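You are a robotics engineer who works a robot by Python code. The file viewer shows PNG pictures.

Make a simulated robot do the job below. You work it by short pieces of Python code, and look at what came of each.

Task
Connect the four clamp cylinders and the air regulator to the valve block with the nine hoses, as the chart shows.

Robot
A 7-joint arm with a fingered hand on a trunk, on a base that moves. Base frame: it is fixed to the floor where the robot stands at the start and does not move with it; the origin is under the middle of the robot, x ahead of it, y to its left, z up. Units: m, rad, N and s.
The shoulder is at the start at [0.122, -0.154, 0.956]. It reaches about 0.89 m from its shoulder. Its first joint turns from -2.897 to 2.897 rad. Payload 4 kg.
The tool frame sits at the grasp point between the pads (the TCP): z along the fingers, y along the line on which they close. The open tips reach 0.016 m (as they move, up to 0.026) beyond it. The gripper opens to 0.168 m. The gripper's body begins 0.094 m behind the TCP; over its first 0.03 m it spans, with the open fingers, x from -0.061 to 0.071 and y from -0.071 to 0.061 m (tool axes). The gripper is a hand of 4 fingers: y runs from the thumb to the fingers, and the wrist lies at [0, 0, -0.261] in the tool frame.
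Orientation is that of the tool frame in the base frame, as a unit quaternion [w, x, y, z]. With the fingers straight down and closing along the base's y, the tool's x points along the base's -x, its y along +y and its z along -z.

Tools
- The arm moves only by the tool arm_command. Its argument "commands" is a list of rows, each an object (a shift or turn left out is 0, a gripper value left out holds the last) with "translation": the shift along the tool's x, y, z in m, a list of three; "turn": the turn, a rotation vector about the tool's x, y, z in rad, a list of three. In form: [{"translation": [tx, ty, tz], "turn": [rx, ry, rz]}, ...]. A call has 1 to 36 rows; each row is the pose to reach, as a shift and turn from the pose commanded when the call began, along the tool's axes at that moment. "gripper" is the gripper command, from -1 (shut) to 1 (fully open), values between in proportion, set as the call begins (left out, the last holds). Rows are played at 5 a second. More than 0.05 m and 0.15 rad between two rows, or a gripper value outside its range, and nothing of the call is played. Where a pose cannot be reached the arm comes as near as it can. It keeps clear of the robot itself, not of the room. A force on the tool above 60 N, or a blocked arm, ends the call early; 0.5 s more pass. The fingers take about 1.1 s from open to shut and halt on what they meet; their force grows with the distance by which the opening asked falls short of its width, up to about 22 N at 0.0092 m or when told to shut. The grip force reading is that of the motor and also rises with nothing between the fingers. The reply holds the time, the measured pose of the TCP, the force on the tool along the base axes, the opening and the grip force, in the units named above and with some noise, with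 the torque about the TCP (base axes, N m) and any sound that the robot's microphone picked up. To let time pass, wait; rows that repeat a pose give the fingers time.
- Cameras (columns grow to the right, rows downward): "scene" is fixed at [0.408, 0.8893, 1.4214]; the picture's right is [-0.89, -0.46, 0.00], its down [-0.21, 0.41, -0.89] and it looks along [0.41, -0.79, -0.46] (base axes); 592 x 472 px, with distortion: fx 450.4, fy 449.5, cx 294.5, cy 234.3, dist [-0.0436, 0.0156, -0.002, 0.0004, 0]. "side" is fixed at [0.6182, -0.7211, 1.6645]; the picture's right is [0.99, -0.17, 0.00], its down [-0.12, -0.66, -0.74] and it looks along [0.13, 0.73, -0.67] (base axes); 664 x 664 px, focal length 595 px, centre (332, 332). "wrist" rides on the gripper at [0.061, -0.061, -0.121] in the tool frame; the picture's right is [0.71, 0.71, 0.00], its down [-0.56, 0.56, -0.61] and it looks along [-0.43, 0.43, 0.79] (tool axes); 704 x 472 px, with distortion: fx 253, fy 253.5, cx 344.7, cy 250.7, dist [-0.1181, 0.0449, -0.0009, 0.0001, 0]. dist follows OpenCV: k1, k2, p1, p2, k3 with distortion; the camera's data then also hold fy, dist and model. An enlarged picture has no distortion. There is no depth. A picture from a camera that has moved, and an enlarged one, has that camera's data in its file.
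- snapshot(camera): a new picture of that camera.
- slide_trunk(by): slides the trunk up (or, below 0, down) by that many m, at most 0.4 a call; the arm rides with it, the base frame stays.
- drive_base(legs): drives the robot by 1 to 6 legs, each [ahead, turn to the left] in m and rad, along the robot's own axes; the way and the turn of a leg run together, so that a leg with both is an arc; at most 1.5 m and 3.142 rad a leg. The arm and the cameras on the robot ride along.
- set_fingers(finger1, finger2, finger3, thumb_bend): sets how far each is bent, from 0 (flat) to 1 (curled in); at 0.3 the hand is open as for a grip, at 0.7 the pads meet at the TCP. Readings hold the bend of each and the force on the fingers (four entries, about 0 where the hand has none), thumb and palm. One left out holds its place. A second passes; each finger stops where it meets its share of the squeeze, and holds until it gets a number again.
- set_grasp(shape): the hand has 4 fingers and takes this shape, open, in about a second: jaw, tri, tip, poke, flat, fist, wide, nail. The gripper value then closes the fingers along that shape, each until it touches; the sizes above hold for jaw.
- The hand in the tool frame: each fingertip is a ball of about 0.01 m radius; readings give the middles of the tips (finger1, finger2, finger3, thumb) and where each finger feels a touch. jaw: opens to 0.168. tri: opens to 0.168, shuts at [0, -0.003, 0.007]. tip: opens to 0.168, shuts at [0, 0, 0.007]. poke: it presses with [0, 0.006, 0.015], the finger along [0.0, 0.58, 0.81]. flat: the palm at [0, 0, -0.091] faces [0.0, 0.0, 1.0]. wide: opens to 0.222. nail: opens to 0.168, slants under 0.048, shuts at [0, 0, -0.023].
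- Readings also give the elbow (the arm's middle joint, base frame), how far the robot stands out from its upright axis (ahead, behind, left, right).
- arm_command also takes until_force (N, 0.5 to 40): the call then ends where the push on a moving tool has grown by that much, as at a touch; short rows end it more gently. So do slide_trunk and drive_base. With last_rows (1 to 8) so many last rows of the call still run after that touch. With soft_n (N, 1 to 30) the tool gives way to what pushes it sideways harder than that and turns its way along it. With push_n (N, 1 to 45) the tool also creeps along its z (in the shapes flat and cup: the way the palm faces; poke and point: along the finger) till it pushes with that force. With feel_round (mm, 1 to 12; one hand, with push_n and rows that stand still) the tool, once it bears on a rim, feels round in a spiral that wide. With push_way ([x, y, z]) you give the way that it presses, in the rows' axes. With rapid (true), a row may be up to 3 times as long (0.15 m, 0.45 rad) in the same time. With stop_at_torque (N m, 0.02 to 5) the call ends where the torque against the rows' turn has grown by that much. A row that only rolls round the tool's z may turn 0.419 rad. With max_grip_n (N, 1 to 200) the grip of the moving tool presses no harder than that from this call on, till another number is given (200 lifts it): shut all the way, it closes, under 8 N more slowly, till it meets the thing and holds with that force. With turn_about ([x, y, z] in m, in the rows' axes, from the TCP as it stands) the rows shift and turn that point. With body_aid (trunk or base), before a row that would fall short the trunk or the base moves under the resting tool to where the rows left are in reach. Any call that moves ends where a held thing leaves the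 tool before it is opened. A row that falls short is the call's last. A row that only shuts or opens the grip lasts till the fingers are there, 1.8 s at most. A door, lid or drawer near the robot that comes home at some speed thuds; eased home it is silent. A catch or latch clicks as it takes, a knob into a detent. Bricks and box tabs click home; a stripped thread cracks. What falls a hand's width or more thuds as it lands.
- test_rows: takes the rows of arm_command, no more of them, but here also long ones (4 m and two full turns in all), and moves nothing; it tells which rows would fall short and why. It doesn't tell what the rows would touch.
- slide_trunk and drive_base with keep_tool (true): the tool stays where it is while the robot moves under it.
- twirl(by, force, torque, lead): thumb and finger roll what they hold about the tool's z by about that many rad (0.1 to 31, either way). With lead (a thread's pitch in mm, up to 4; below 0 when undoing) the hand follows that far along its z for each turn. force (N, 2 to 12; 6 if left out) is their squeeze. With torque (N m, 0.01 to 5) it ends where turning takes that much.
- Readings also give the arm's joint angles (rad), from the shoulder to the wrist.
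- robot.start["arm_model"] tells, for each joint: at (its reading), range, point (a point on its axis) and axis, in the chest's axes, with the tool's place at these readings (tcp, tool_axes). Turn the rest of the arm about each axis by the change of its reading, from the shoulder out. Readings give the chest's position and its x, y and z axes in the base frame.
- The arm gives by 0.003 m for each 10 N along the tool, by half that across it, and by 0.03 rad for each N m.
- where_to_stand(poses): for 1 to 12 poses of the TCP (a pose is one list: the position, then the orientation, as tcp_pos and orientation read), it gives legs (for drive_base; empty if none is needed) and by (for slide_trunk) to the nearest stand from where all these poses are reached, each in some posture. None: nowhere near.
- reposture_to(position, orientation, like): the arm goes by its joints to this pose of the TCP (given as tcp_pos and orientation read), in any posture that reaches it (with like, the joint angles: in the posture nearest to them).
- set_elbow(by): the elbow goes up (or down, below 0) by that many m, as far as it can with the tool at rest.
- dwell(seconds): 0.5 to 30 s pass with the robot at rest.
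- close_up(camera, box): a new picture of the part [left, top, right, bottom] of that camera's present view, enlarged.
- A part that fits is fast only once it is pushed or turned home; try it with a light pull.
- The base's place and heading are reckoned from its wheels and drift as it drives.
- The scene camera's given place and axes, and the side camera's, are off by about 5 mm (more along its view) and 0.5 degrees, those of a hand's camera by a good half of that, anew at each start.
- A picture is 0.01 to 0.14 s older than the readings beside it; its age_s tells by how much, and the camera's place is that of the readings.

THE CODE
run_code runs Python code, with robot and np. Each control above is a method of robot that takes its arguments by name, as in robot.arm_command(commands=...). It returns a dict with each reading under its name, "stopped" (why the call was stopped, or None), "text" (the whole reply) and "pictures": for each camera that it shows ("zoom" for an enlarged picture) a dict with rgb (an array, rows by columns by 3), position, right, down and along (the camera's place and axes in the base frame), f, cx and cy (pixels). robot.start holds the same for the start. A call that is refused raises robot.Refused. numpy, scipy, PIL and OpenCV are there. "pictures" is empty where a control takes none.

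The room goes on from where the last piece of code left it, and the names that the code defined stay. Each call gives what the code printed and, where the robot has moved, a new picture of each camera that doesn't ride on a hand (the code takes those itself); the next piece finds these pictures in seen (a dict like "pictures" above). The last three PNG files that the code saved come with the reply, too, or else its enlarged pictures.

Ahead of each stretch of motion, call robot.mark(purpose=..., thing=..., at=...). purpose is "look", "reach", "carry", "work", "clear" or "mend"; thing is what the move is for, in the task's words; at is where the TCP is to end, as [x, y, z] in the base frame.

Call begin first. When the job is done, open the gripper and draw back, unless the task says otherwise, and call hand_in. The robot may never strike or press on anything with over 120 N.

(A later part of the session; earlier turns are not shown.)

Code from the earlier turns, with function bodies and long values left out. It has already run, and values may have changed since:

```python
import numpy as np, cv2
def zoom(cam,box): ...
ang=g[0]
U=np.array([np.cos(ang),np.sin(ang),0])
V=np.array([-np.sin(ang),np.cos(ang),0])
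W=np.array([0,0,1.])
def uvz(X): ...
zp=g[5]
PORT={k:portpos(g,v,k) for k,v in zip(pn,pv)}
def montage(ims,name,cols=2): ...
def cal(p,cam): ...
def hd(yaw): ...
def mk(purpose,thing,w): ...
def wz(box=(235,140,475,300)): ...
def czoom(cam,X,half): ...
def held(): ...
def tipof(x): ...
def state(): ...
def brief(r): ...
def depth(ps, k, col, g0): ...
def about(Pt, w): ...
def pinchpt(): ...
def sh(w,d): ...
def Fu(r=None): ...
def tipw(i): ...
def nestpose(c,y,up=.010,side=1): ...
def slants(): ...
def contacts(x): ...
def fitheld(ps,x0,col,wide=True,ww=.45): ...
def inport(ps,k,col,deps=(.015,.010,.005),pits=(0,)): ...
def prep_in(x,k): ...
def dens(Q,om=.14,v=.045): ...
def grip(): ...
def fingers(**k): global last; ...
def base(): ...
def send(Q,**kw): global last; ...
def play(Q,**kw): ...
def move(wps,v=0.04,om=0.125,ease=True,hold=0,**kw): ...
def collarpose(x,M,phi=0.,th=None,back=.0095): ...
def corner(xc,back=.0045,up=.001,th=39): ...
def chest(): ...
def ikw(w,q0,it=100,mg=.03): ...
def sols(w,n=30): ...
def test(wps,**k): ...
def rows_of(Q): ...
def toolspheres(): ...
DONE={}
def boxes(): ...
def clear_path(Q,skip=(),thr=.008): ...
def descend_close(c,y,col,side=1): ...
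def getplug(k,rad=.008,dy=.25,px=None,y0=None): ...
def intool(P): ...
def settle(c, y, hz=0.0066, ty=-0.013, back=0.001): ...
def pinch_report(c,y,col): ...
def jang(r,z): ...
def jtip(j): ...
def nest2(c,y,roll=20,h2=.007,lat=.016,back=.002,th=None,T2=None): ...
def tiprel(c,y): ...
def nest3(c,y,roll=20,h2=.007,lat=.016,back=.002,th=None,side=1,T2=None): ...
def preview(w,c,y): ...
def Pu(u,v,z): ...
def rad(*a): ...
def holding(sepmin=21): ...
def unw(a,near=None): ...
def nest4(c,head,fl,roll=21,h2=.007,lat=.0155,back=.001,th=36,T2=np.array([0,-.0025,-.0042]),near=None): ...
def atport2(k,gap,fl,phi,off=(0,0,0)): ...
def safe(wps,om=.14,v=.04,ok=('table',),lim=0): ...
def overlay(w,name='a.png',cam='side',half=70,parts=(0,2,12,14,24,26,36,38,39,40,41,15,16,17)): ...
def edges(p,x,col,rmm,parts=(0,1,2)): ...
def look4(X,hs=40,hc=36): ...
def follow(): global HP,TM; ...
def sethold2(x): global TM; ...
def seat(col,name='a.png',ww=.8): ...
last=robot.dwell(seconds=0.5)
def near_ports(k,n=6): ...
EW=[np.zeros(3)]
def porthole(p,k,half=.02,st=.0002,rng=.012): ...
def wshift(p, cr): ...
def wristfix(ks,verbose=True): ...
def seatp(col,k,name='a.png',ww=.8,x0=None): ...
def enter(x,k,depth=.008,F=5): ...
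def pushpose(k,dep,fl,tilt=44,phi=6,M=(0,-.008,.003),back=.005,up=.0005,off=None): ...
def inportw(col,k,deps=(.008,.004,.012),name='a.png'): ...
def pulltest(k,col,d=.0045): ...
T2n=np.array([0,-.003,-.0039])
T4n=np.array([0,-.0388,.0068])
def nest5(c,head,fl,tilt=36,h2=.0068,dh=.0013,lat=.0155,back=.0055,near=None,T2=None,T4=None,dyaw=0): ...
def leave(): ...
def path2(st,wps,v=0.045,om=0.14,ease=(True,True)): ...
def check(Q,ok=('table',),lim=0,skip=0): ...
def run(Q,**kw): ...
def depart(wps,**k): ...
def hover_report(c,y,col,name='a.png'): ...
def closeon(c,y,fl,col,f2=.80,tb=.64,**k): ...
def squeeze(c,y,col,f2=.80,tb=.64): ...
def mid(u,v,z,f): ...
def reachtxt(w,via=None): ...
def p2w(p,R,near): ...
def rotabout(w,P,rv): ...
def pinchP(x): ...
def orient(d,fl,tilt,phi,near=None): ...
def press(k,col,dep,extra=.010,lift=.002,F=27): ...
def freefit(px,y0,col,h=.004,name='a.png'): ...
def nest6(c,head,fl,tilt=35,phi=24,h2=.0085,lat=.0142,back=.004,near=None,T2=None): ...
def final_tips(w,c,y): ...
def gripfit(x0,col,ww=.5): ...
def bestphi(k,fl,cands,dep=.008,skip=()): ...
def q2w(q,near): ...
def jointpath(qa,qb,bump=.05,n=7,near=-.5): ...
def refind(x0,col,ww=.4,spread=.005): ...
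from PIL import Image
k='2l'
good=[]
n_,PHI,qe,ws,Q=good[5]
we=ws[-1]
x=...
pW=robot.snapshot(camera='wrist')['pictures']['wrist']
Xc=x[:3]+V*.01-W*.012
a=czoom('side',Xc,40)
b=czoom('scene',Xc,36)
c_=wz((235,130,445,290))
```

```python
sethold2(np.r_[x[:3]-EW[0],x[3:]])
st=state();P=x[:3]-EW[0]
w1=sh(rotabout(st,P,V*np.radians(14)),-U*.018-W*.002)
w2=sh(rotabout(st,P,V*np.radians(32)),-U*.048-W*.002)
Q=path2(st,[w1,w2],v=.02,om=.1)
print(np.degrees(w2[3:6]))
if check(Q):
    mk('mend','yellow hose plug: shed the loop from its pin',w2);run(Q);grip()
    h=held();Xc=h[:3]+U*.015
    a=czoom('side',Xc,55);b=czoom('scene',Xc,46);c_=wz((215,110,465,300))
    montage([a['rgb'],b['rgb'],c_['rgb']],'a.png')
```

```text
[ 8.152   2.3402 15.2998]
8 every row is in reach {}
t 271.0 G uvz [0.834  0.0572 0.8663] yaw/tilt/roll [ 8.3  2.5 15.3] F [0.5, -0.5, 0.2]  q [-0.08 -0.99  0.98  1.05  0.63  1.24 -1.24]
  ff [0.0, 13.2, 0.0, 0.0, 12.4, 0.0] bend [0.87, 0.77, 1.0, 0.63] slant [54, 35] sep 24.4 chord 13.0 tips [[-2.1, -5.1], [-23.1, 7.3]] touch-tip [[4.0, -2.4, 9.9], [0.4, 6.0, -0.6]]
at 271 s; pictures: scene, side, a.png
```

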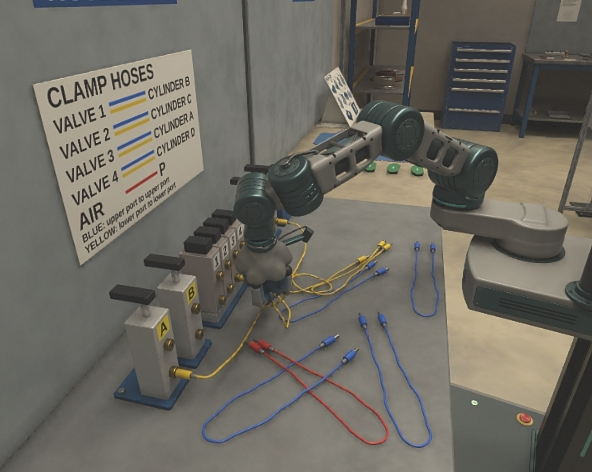

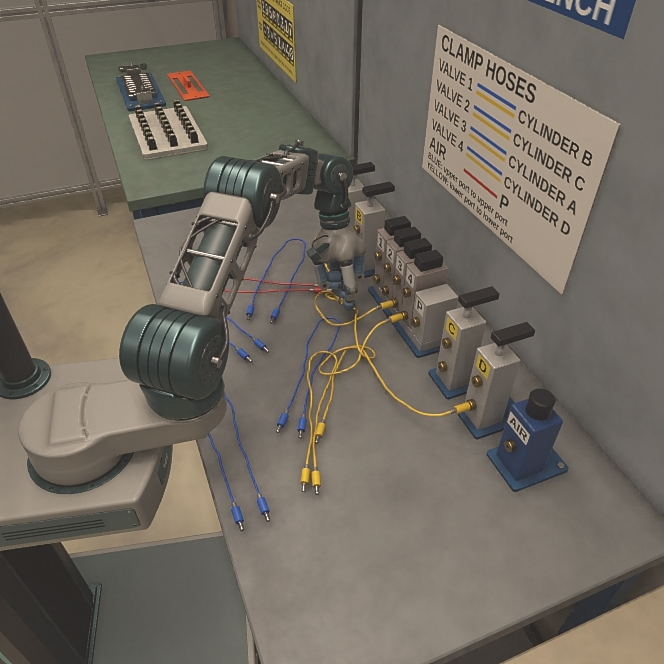

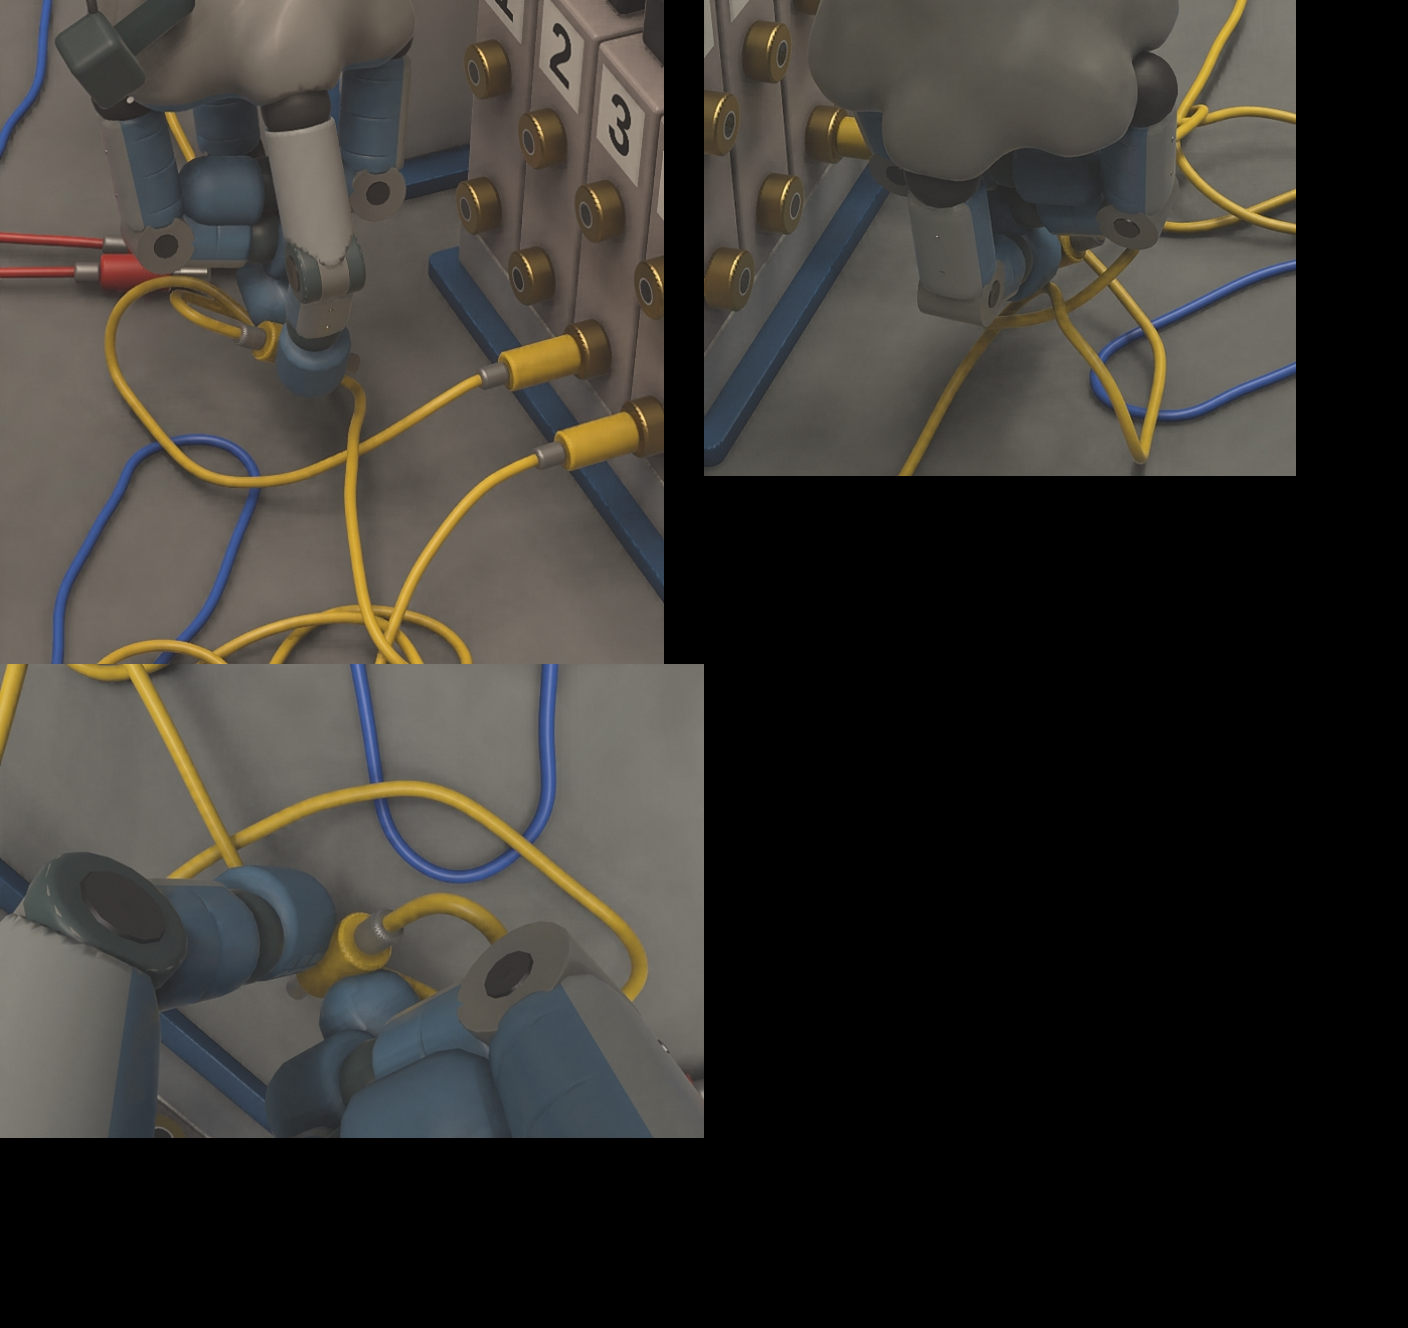

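```python
st=state();we=atport2(k,.011,0,PHI,off=-EW[0])
Q=path2(st,[mid(.842,.058,.882,.6),sh(we,-U*.015+W*.008),we],v=.025,om=.12)
if check(Q):
    mk('carry','yellow hose plug to valve 2 lower port',we);run(Q);grip()
    if holding(): ps,x=seatp('Y',k)
```

```text
8 every row is in reach {}
t 273.0 G uvz [0.8835 0.0601 0.8709] yaw/tilt/roll [11.  32.6 13. ] F [-1.0, 0.1, 0.0]  q [ 0.14 -1.39  0.95  1.27  0.8   0.66 -1.05]
  ff [0.0, 13.2, 0.0, 0.0, 12.5, 0.0] bend [0.87, 0.77, 1.0, 0.63] slant [54, 35] sep 24.4 chord 12.8 tips [[-2.1, -5.1], [-23.1, 7.3]] touch-tip [[3.9, -1.8, 9.9], [0.6, 6.8, -0.5]]
ports ['2l', '4u'] resid [0. 0.] hand error uvz [ 0.7 -0.1 -1.1] deg [-0.02  0.02  0.02]
[32, 26, 50] depth/left/up [-10.5   1.9  -1.5] yaw/pitch [1.1 0.5]
at 273 s; pictures: scene, side, a.png
```

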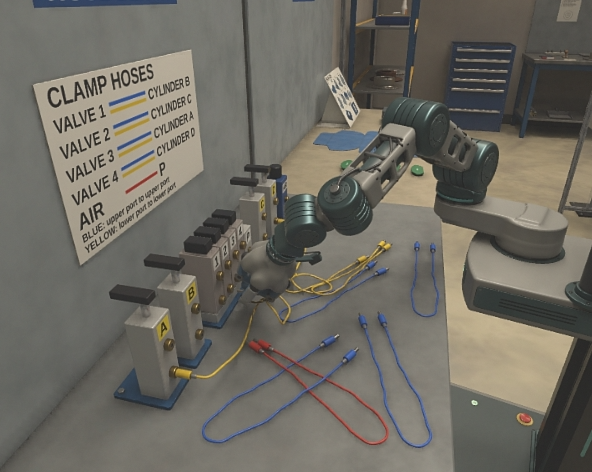

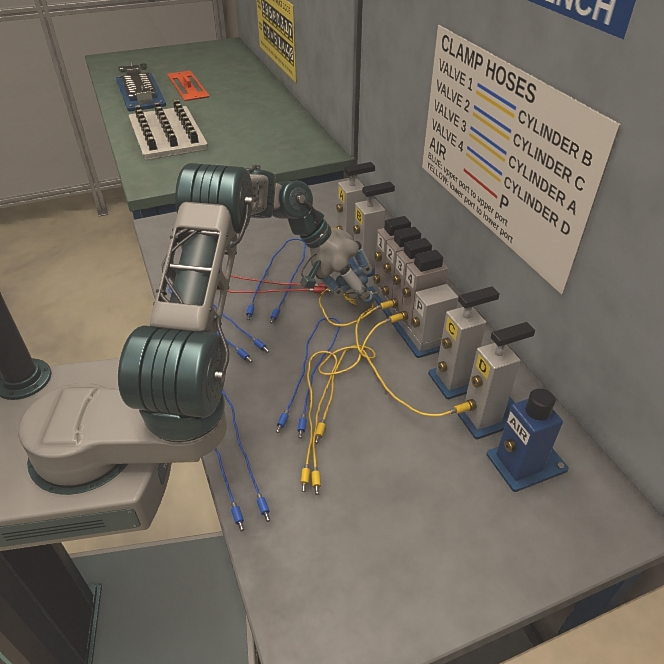

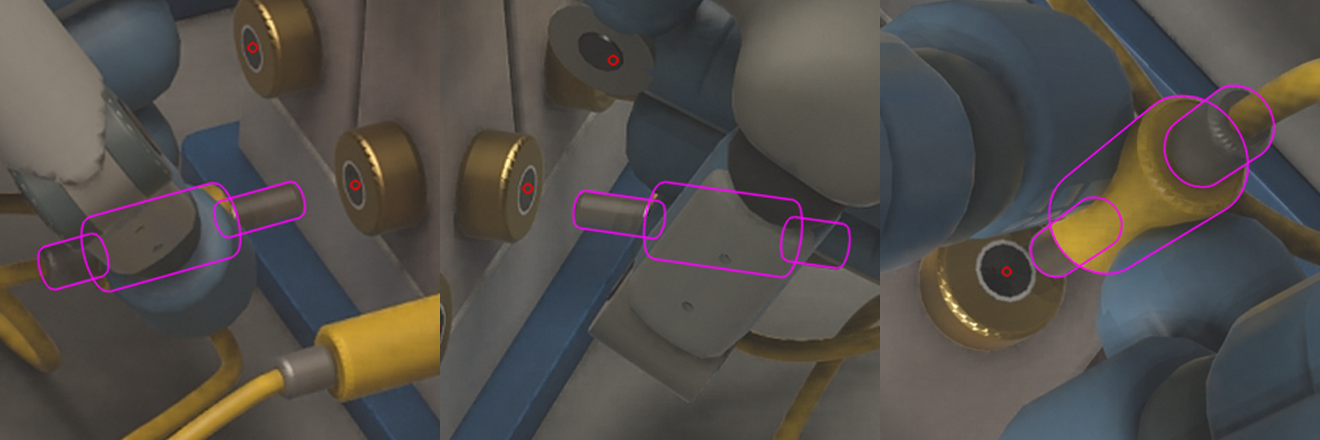

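```python
sethold2(np.r_[x[:3]-EW[0],x[3:]])
mk('work','yellow hose plug into valve 2 lower port',atport2(k,-.008,0,PHI))
enter(x,k,.008)
ps,x=inportw('Y',k)
```

```text
{}
t 274.9 G uvz [0.8993 0.0577 0.8719] yaw/tilt/roll [11.  32.6 13. ] F [-2.3, -1.1, -0.2]  q [ 0.11 -1.33  0.96  1.23  0.8   0.66 -1.09]
  >> ["stopped in row 5: the force on the tool changed by as much as was asked; the commanded pose now lies on the row's line, as far along as the tool got"]
  ff [0.0, 12.8, 0.0, 0.1, 12.7, 0.0] bend [0.87, 0.77, 1.0, 0.63] slant [54, 35] sep 24.4 chord 13.4 tips [[-2.1, -5.1], [-23.1, 7.3]] touch-tip [[4.3, -1.8, 9.8], [0.4, 6.3, -0.9]]
[-2.5 -0.6 -0.2]
ports ['4u'] resid [0.] hand error uvz [ 0.3  1.  -0.8] deg [0.01 0.01 0.01]
[13, 14, 51] depth/left/up [ 3.9  0.6 -0.4] yaw/pitch [-0.1  0.8]
at 275 s; pictures: scene, side, a.png
```

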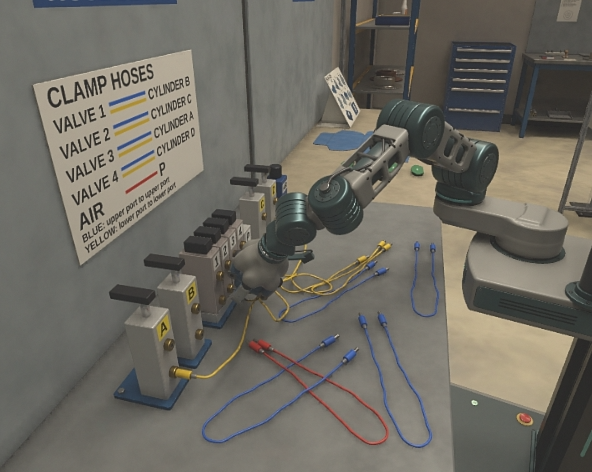

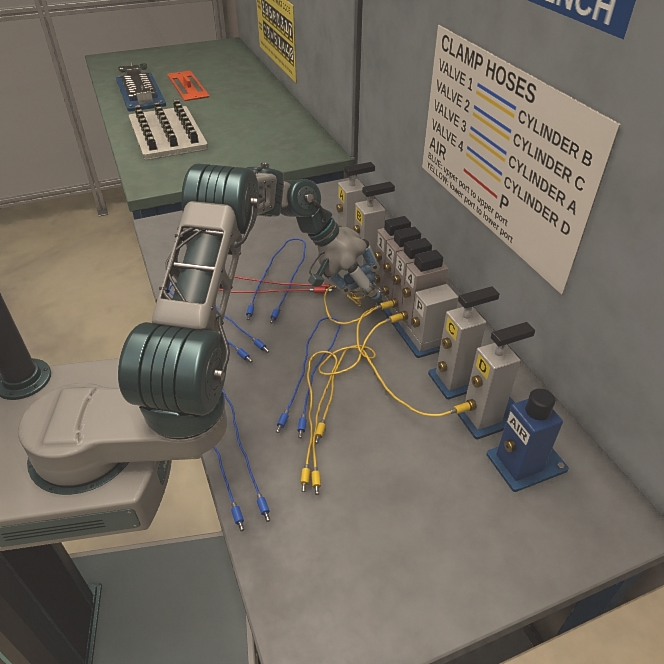

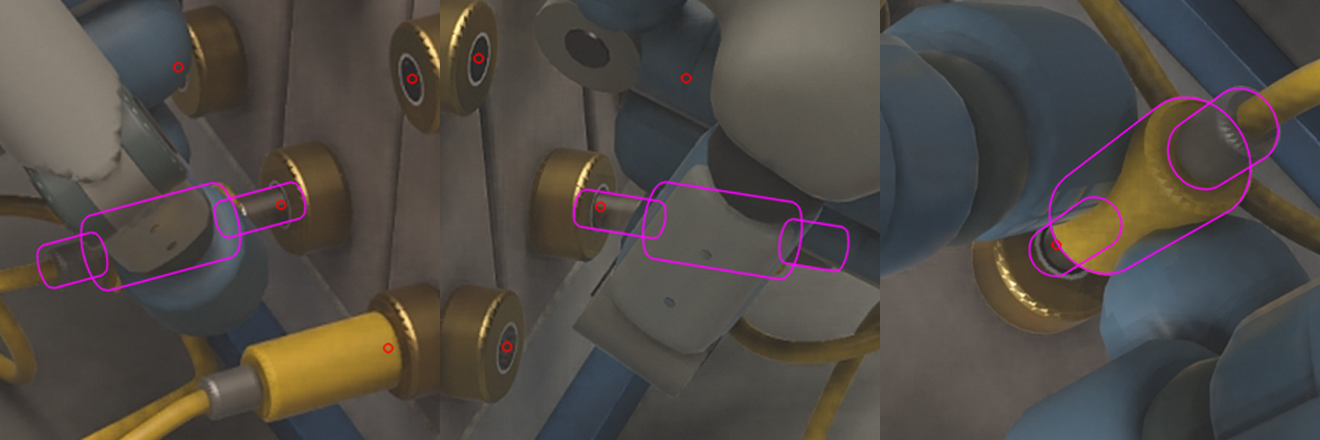

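```python
st=state();send([sh(st,U*.002),sh(st,U*.004),sh(st,U*.005)],until_force=6);brief(last);grip();print(Fu())
ps,x=inportw('Y',k)
```

```text
t 275.9 G uvz [0.9023 0.0574 0.8725] yaw/tilt/roll [11.2 32.5 13.1] F [-5.0, -0.2, 0.4]  q [ 0.1  -1.31  0.97  1.22  0.79  0.66 -1.1 ]
  ff [0.1, 13.8, 0.0, 0.0, 12.8, 0.1] bend [0.87, 0.77, 1.0, 0.63] slant [54, 35] sep 24.4 chord 12.2 tips [[-2.1, -5.1], [-23.1, 7.3]] touch-tip [[3.3, -2.2, 10.0], [0.2, 7.1, 0.3]]
[-4.9  0.8  0.4]
ports ['4u'] resid [0.] hand error uvz [-0.5 -0.7 -1.6] deg [ 0.04  0.   -0.02]
[25, 12, 44] depth/left/up [8.5 0.1 0.1] yaw/pitch [0.2 0.8]
at 276 s; pictures: scene, side, a.png
```

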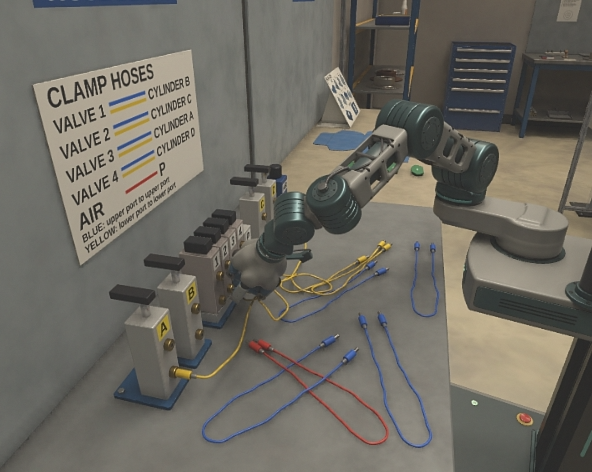

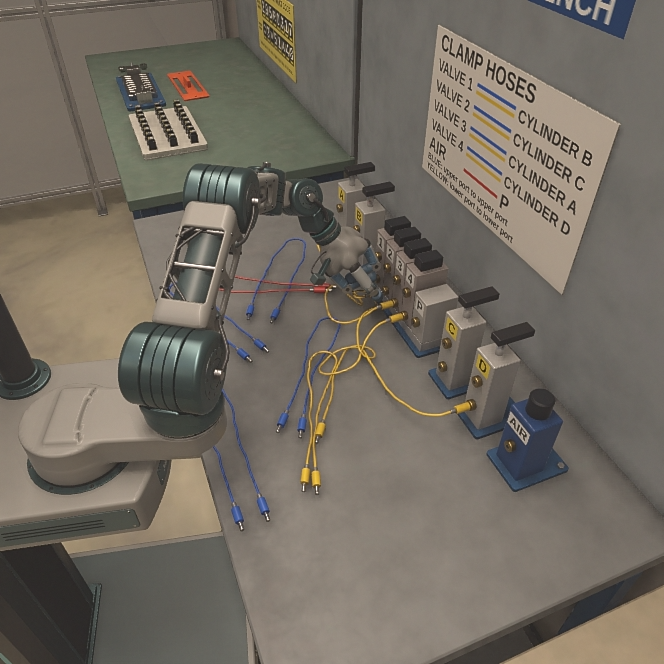

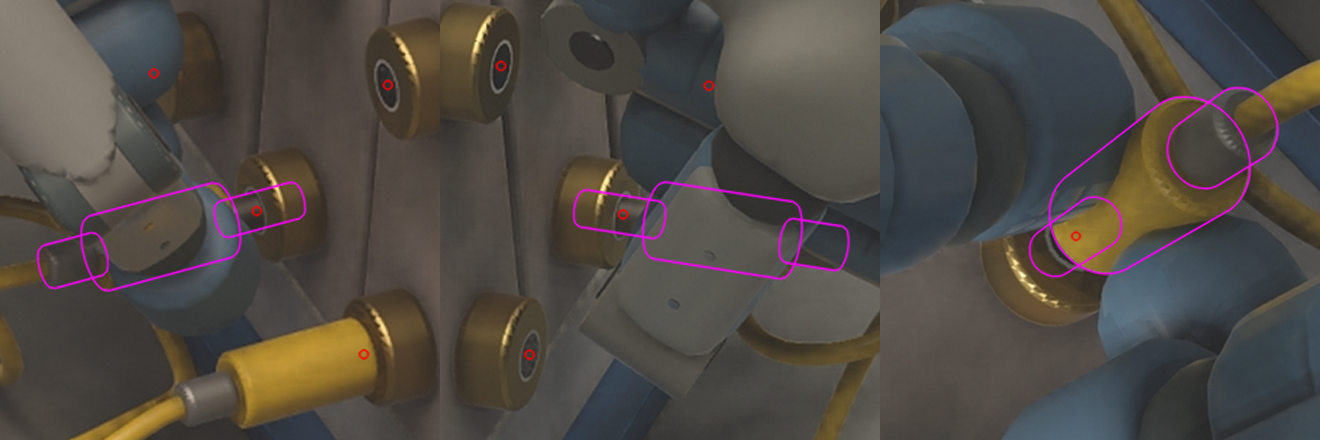

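```python
def tocollar(k,col,fl,dep,tilt,phi,go=True):
    wq=pushpose(k,dep,fl,tilt,phi,M=(0,-.012,.003),back=.0195,up=.0005)
    wend=sh(wq,U*(.0147-dep+.003)+EW[0])
    print('end clearance',clear_path([wend],thr=.004,skip=('port '+k,)))
    if not go: return wq
    mk('work',f'hose plug at port {k}: take it by the collar',wq)
    fingers(finger2=.745,thumb_bend=.60)
    ps,x=inportw(col,k,(dep,dep-.003));d2=uvz(tipof(x)-PORT[k])[0]
    if abs(d2-dep)>.003: print('DEPTH CHANGED',d2);return None
    dep=d2
    wq=pushpose(k,dep,fl,tilt,phi,M=(0,-.012,.003),back=.0195,up=.0005)
    st=state();s2=V*(-1)**fl
    Q=path2(st,[sh(st,s2*.002-U*.003),sh(wq,s2*.001),wq],v=.012,om=.08)
    if not check(Q): return None
    run(Q);print(Fu())
    fingers(finger2=.80,thumb_bend=.67);print(Fu())
    ps,x=inportw(col,k,(dep,));print(tiprel(x[:3]-EW[0],ang),contacts(np.r_[x[:3]-EW[0],x[3:]]))
    return uvz(tipof(x)-PORT[k])[0]
for t_,p_ in((36,13),(41,13),(41,8)): tocollar(k,'Y',0,.0085,t_,p_,False)
dep=tocollar(k,'Y',0,.0085,38,13)
```

```text
end clearance {}
end clearance {}
end clearance {}
end clearance {}
  ff [0.2, 1.8, 0.0, 0.0, 0.0, 0.1] bend [0.87, 0.74, 1.0, 0.59] slant [46, 33] sep 33.8 chord None tips [[2.6, 0.9], [-30.7, 6.4]] touch-tip [[0.5, -7.6, 4.2], None]
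ports ['4u'] resid [0.] hand error uvz [-0.5 -0.8 -0.9] deg [ 0.03 -0.   -0.01]
[18, 13, 80] depth/left/up [ 8.9  0.6 -0.2] yaw/pitch [2.8 1.5]
5 every row is in reach {'port 1u': (5.4, 0, 26), 'port 2u': (6.0, 0, 26), 'plug 3l': (3.1, 0, 37)}
t 278.8 G uvz [0.886  0.0589 0.8685] yaw/tilt/roll [13.6 38.5 13.1] F [-0.6, -1.0, 0.3]  q [ 0.18 -1.47  0.95  1.34  0.82  0.52 -1.  ]
[-0.8 -0.9  0.3]
  ff [0.0, 13.8, 0.1, 0.0, 15.7, 0.0] bend [0.87, 0.75, 1.0, 0.67] slant [48, 34] sep 22.7 chord 12.3 tips [[1.3, -0.5], [-19.3, 8.9]] touch-tip [[-2.9, -3.3, 8.6], [-3.8, 5.2, 1.6]]
[-2.  -0.7  0.7]
ports ['4u'] resid [0.] hand error uvz [ 0.   0.1 -0.6] deg [0.01 0.01 0.  ]
[20, 20, 29] depth/left/up [8.3 0.4 0.5] yaw/pitch [-1.2  3.8]
[[-20.6, 11.5, 4.4], [-17.8, -10.7, 0.5]] [{'ax': (-13.5), 'rad': (6.3), 'ang': 11}, {'ax': (-13.0), 'rad': (6.3), 'ang': 15}]
at 280 s; pictures: scene, side, a.png
```

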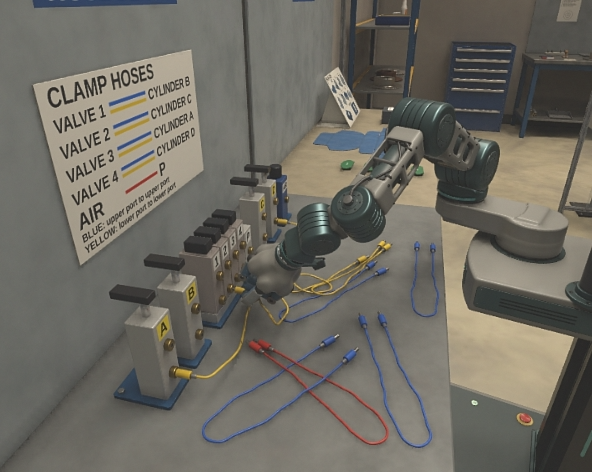

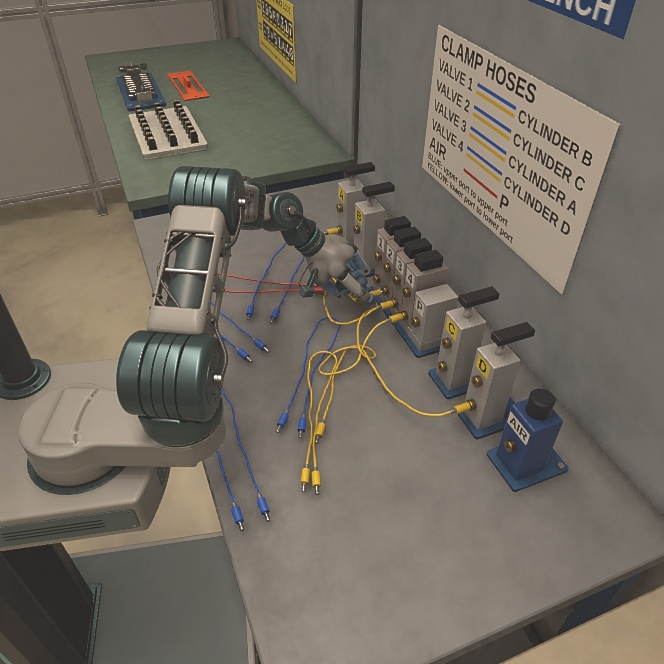

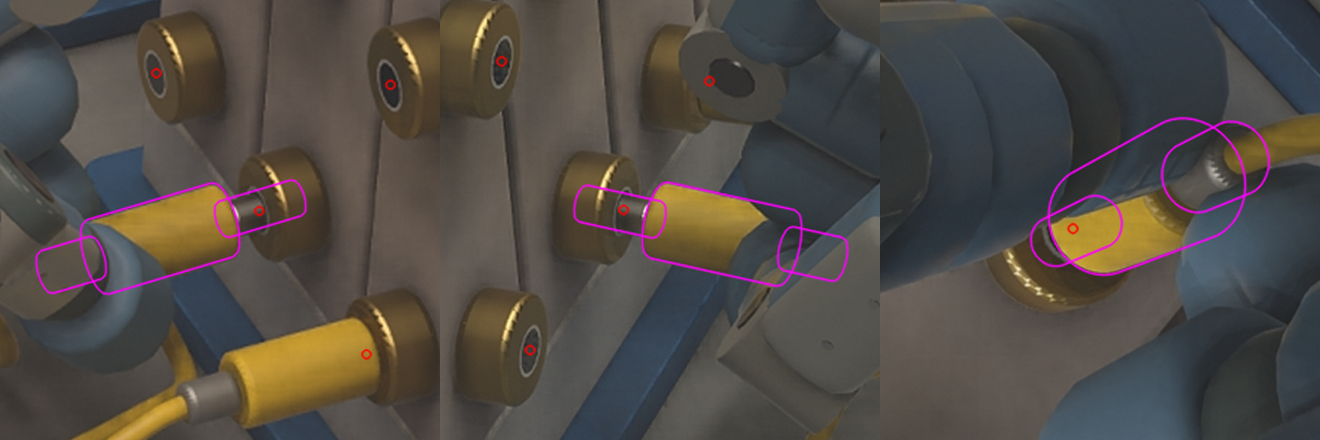

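```python
def home(k,col,dep,extra=.012,lift=.003):
    mk('work',f'hose plug: press home in port {k}',sh(state(),U*(.0147-dep)))
    sn,x=press(k,col,dep,extra=extra,lift=lift)
    if not sn: print('NO SNAP');return False
    mk('work',f'hose plug in port {k}: light pull',sh(state(),-U*.004))
    d=pulltest(k,col,.004)
    if d>.0132: DONE.add(k);print('DONE',k,len(DONE));return True
    print('depth after pull',d);return False
home(k,'Y',dep)
```

```text
t 281.9 G uvz [0.8928 0.0567 0.8702] yaw/tilt/roll [13.4 37.6 13.6] F [-23.5, -9.3, -1.4]  q [ 0.15 -1.42  0.96  1.31  0.83  0.55 -1.03]
  >> ['heard: snap']
  ff [0.0, 16.2, 0.1, 0.0, 27.0, 0.0] bend [0.87, 0.75, 1.0, 0.66] slant [49, 35] sep 23.0 chord 12.7 tips [[0.3, -1.0], [-20.9, 8.0]] touch-tip [[-3.0, -3.8, 9.6], [-2.5, 4.7, 0.4]]
[-24.9  -4.2  -1.4]
ports ['4u'] resid [0.] hand error uvz [ 0.1  0.2 -0.1] deg [-0.  0.  0.]
[14, 14, 28] depth/left/up [14.8 -0.5  0.6] yaw/pitch [-1.5  0.6]
[[-19.2, 11.6, 4.5], [-16.0, -11.1, 1.8]]
pull [-0.6 -2.3  1.4] [0.0, 12.9, 0.1, 0.1, 14.3, 0.1] None
ports ['4u'] resid [0.] hand error uvz [ 0.1  0.2 -0.7] deg [0.01 0.01 0.  ]
[22, 17, 19] depth/left/up [14.5  0.7 -0.5] yaw/pitch [ 0.  -2.3]
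Traceback (most recent call last):
  File "code187", line 10, in <module>
    home(k,'Y',dep)
    ~~~~^^^^^^^^^^^
  File "code187", line 8, in home
    if d>.0132: DONE.add(k);print('DONE',k,len(DONE));return True
                ^^^^^^^^
AttributeError: 'dict' object has no attribute 'add'
at 283 s; pictures: scene, side, a.png
```

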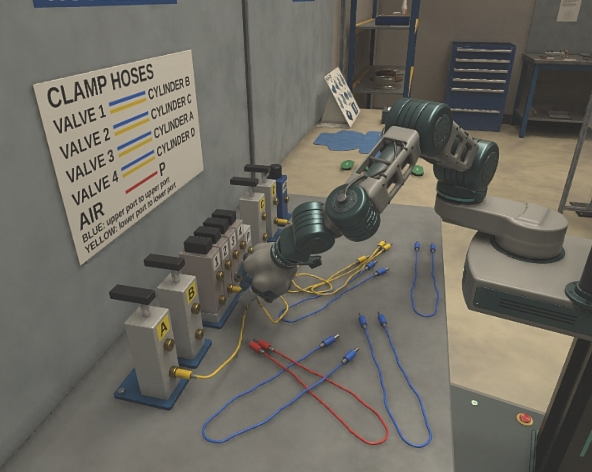

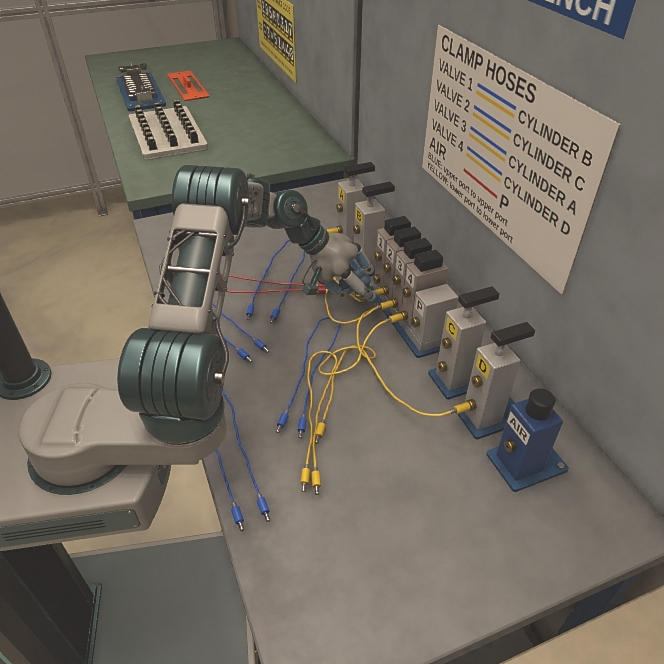

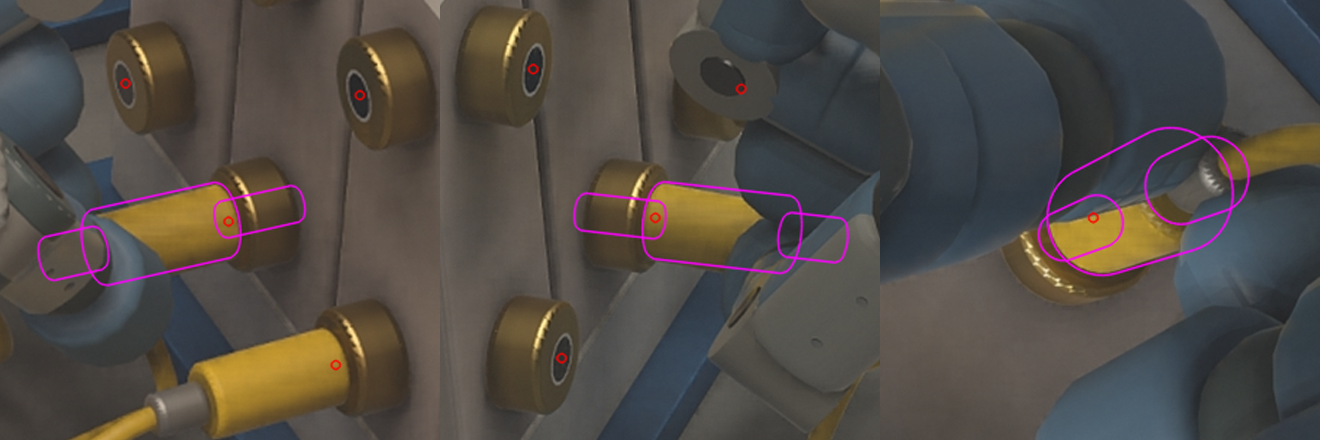

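```python
print(DONE)
st=state();send([sh(st,-U*.0015),sh(st,-U*.003),sh(st,-U*.003),sh(st,-U*.003)]);print('pull',Fu());grip()
ps,x=inportw('Y',k,(.0147,))
def home(k,col,dep,extra=.012,lift=.003):
    mk('work',f'hose plug: press home in port {k}',sh(state(),U*(.0147-dep)))
    sn,x=press(k,col,dep,extra=extra,lift=lift)
    if not sn: print('NO SNAP');return False
    mk('work',f'hose plug in port {k}: light pull',sh(state(),-U*.006))
    d=pulltest(k,col,.0065)
    if d>.0132: DONE[k]=col;print('DONE',k,len(DONE));return True
    print('depth after pull',d);return False
DONE[k]='Y'
pS=cal(robot.snapshot(camera='side')['pictures']['side'],'side')
z_=zoom('side',(255,320,415,500));Image.fromarray(z_['rgb']).resize((1066,1200),Image.LANCZOS).save('/tmp/s.png')
xp=freefit((320,433),-105,'Y',0.0,'b.png')
```

```text
{'4l': 'Y2b', 'Dl': 'Y2a', '3l': 'Y4a', 'Al': 'Y4b'}
pull [ 3.7 -1.5  2.4]
  ff [0.0, 13.6, 0.0, 0.1, 14.0, 0.0] bend [0.87, 0.74, 1.0, 0.66] slant [47, 37] sep 21.4 chord 11.5 tips [[2.4, 0.5], [-18.2, 6.4]] touch-tip [[-1.5, -3.6, 5.1], [-2.9, 6.0, 2.3]]
ports ['4u'] resid [0.] hand error uvz [-0.1 -0.1 -0.5] deg [ 0.01  0.   -0.  ]
[23, 22, 18] depth/left/up [14.4  0.1 -0.5] yaw/pitch [-1.7 -0.6]
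[ 0.6732 -0.2171  0.8259] [-113.4    0. ] [88, 56] over bench -0.8
at 284 s; pictures: scene, side, a.png, s.png, b.png
```

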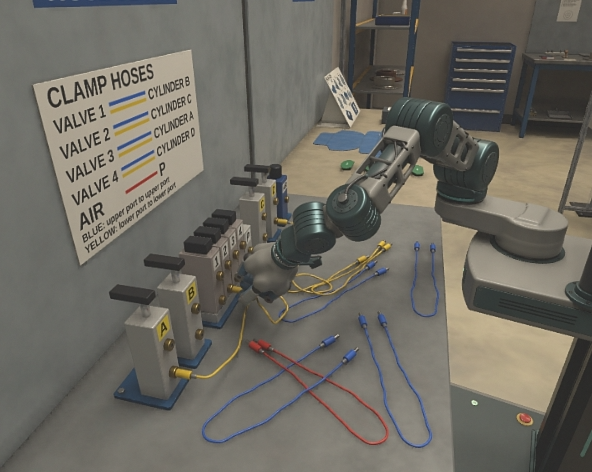

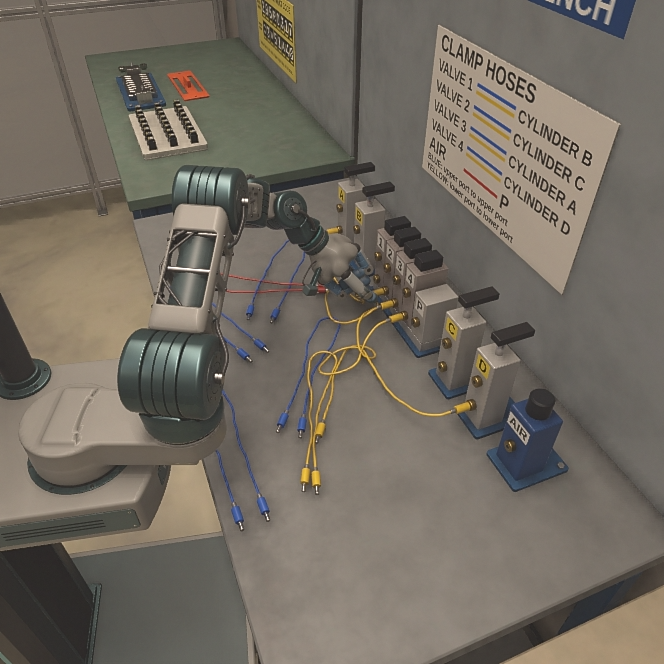

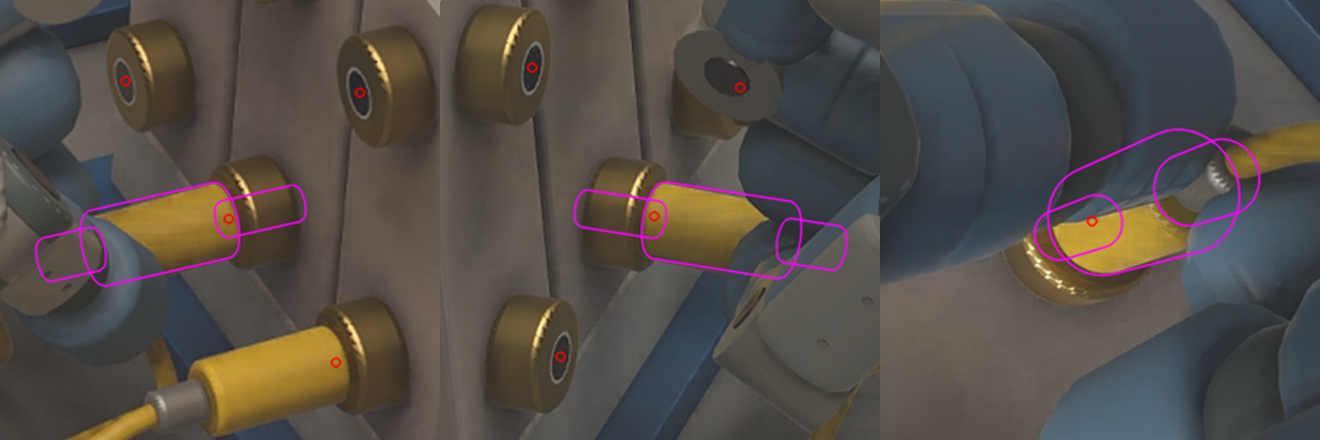

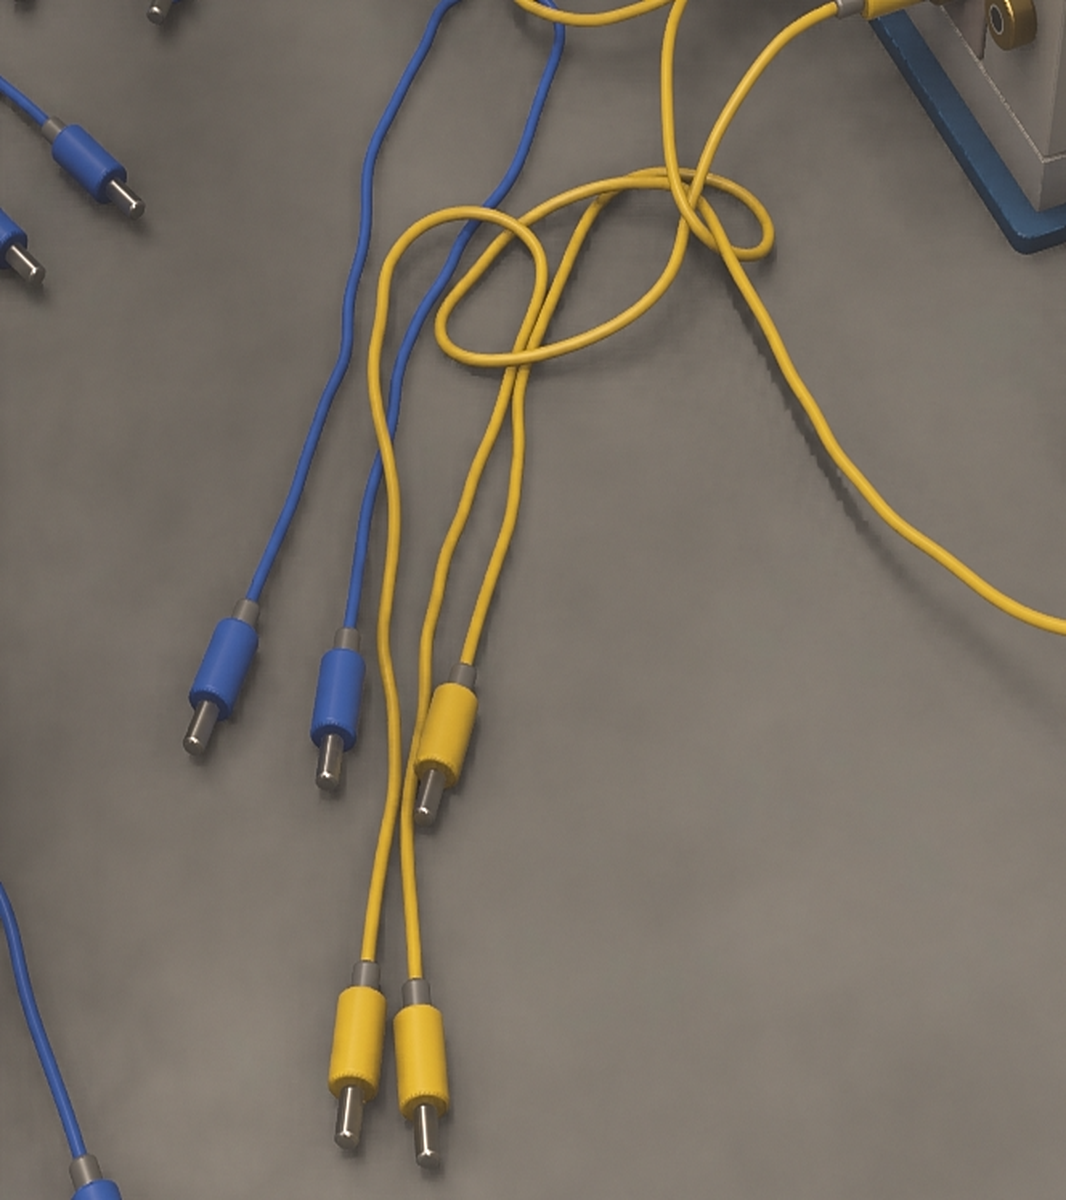

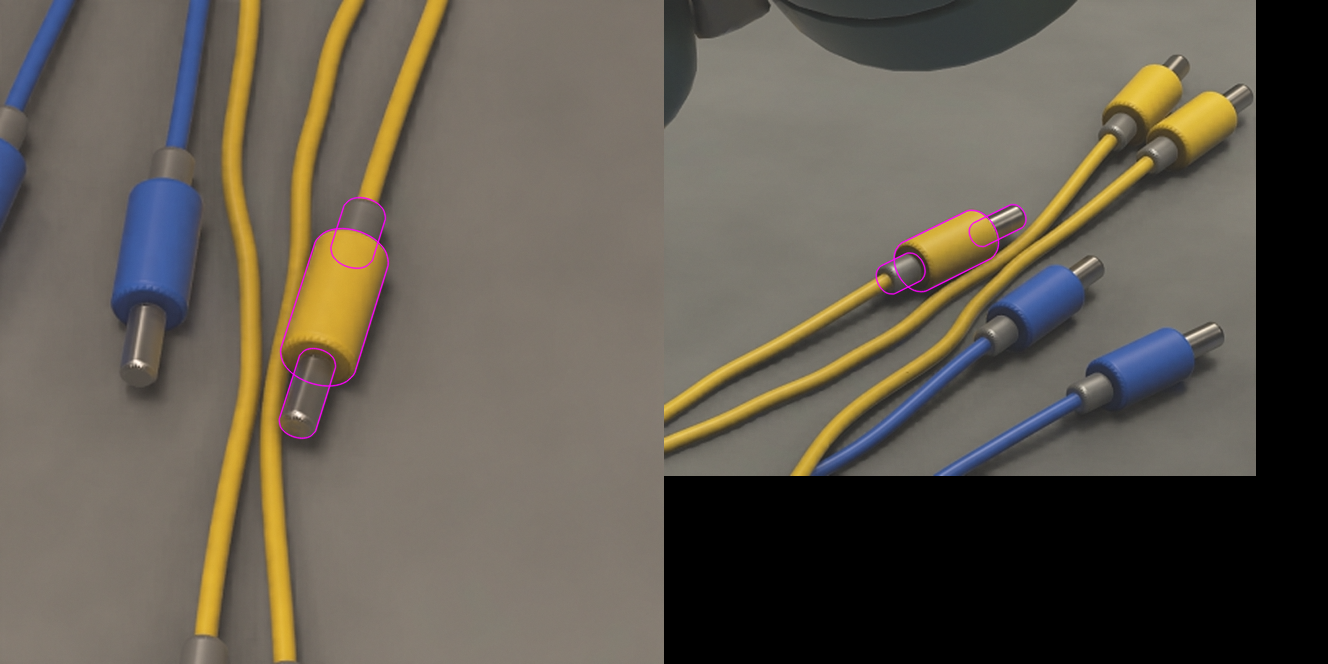

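```python
xa=freefit((309,476),-100,'Y',0.0,'b.png');xb=freefit((318,479),-95,'Y',0.0,'c.png')
c,y=xb[:3].copy(),xb[3];c[2]=zp
Fm=np.c_[hd(y),np.cross(W,hd(y)),W]
print('neighbour centre',((xa[:3]-c)@Fm*1e3).round(1),'tip',((tipof(xa)-c)@Fm*1e3).round(1),'Y3a',((xp[:3]-c)@Fm*1e3).round(1),((tipof(xp)-c)@Fm*1e3).round(1))
print(T2n,T4n)
wn=nest6(c,y,0,tilt=35,phi=20,h2=.007,lat=.015,back=.003,T2=np.array([0,-.0025,-.0042]))
print(np.degrees(wn[3:6]));S=sols(wn,40);print(S[np.argsort(S[:,0])][::4].round(2))
```

```text
[ 0.6159 -0.2973  0.8258] [-104.7    0.2] [122, 56] over bench -1.0
[ 0.6304 -0.3088  0.8257] [-94.9   0.3] [126, 45] over bench -1.0
neighbour centre [ -6.9 -17.2  -1. ] tip [ 20.5 -21.9  -0.9] Y3a [-100.2   14.5   -0.8] [-73.8   5.6  -0.8]
[ 0.     -0.003  -0.0039] [ 0.     -0.0388  0.0068]
[-89.5618  35.142   20.    ]
[[-0.96  0.92  0.78  1.93  0.77  0.7  -0.29]
 [-0.76  0.66  0.72  2.07  0.72  0.68 -0.17]
 [-0.47  0.24  0.66  2.2   0.64  0.7   0.  ]
 [-0.02 -0.43  0.64  2.22  0.53  0.82  0.25]
 [ 0.41 -1.03  0.71  2.03  0.49  0.99  0.37]
 [ 0.57 -1.22  0.76  1.92  0.51  1.06  0.37]
 [ 0.63 -1.29  0.78  1.87  0.52  1.09  0.36]
 [ 0.92 -1.61  0.91  1.61  0.66  1.22  0.23]
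 [ 1.35 -1.76  1.39  0.68 -1.33  1.96  1.93]]
at 284 s; pictures: b.png, c.png
```

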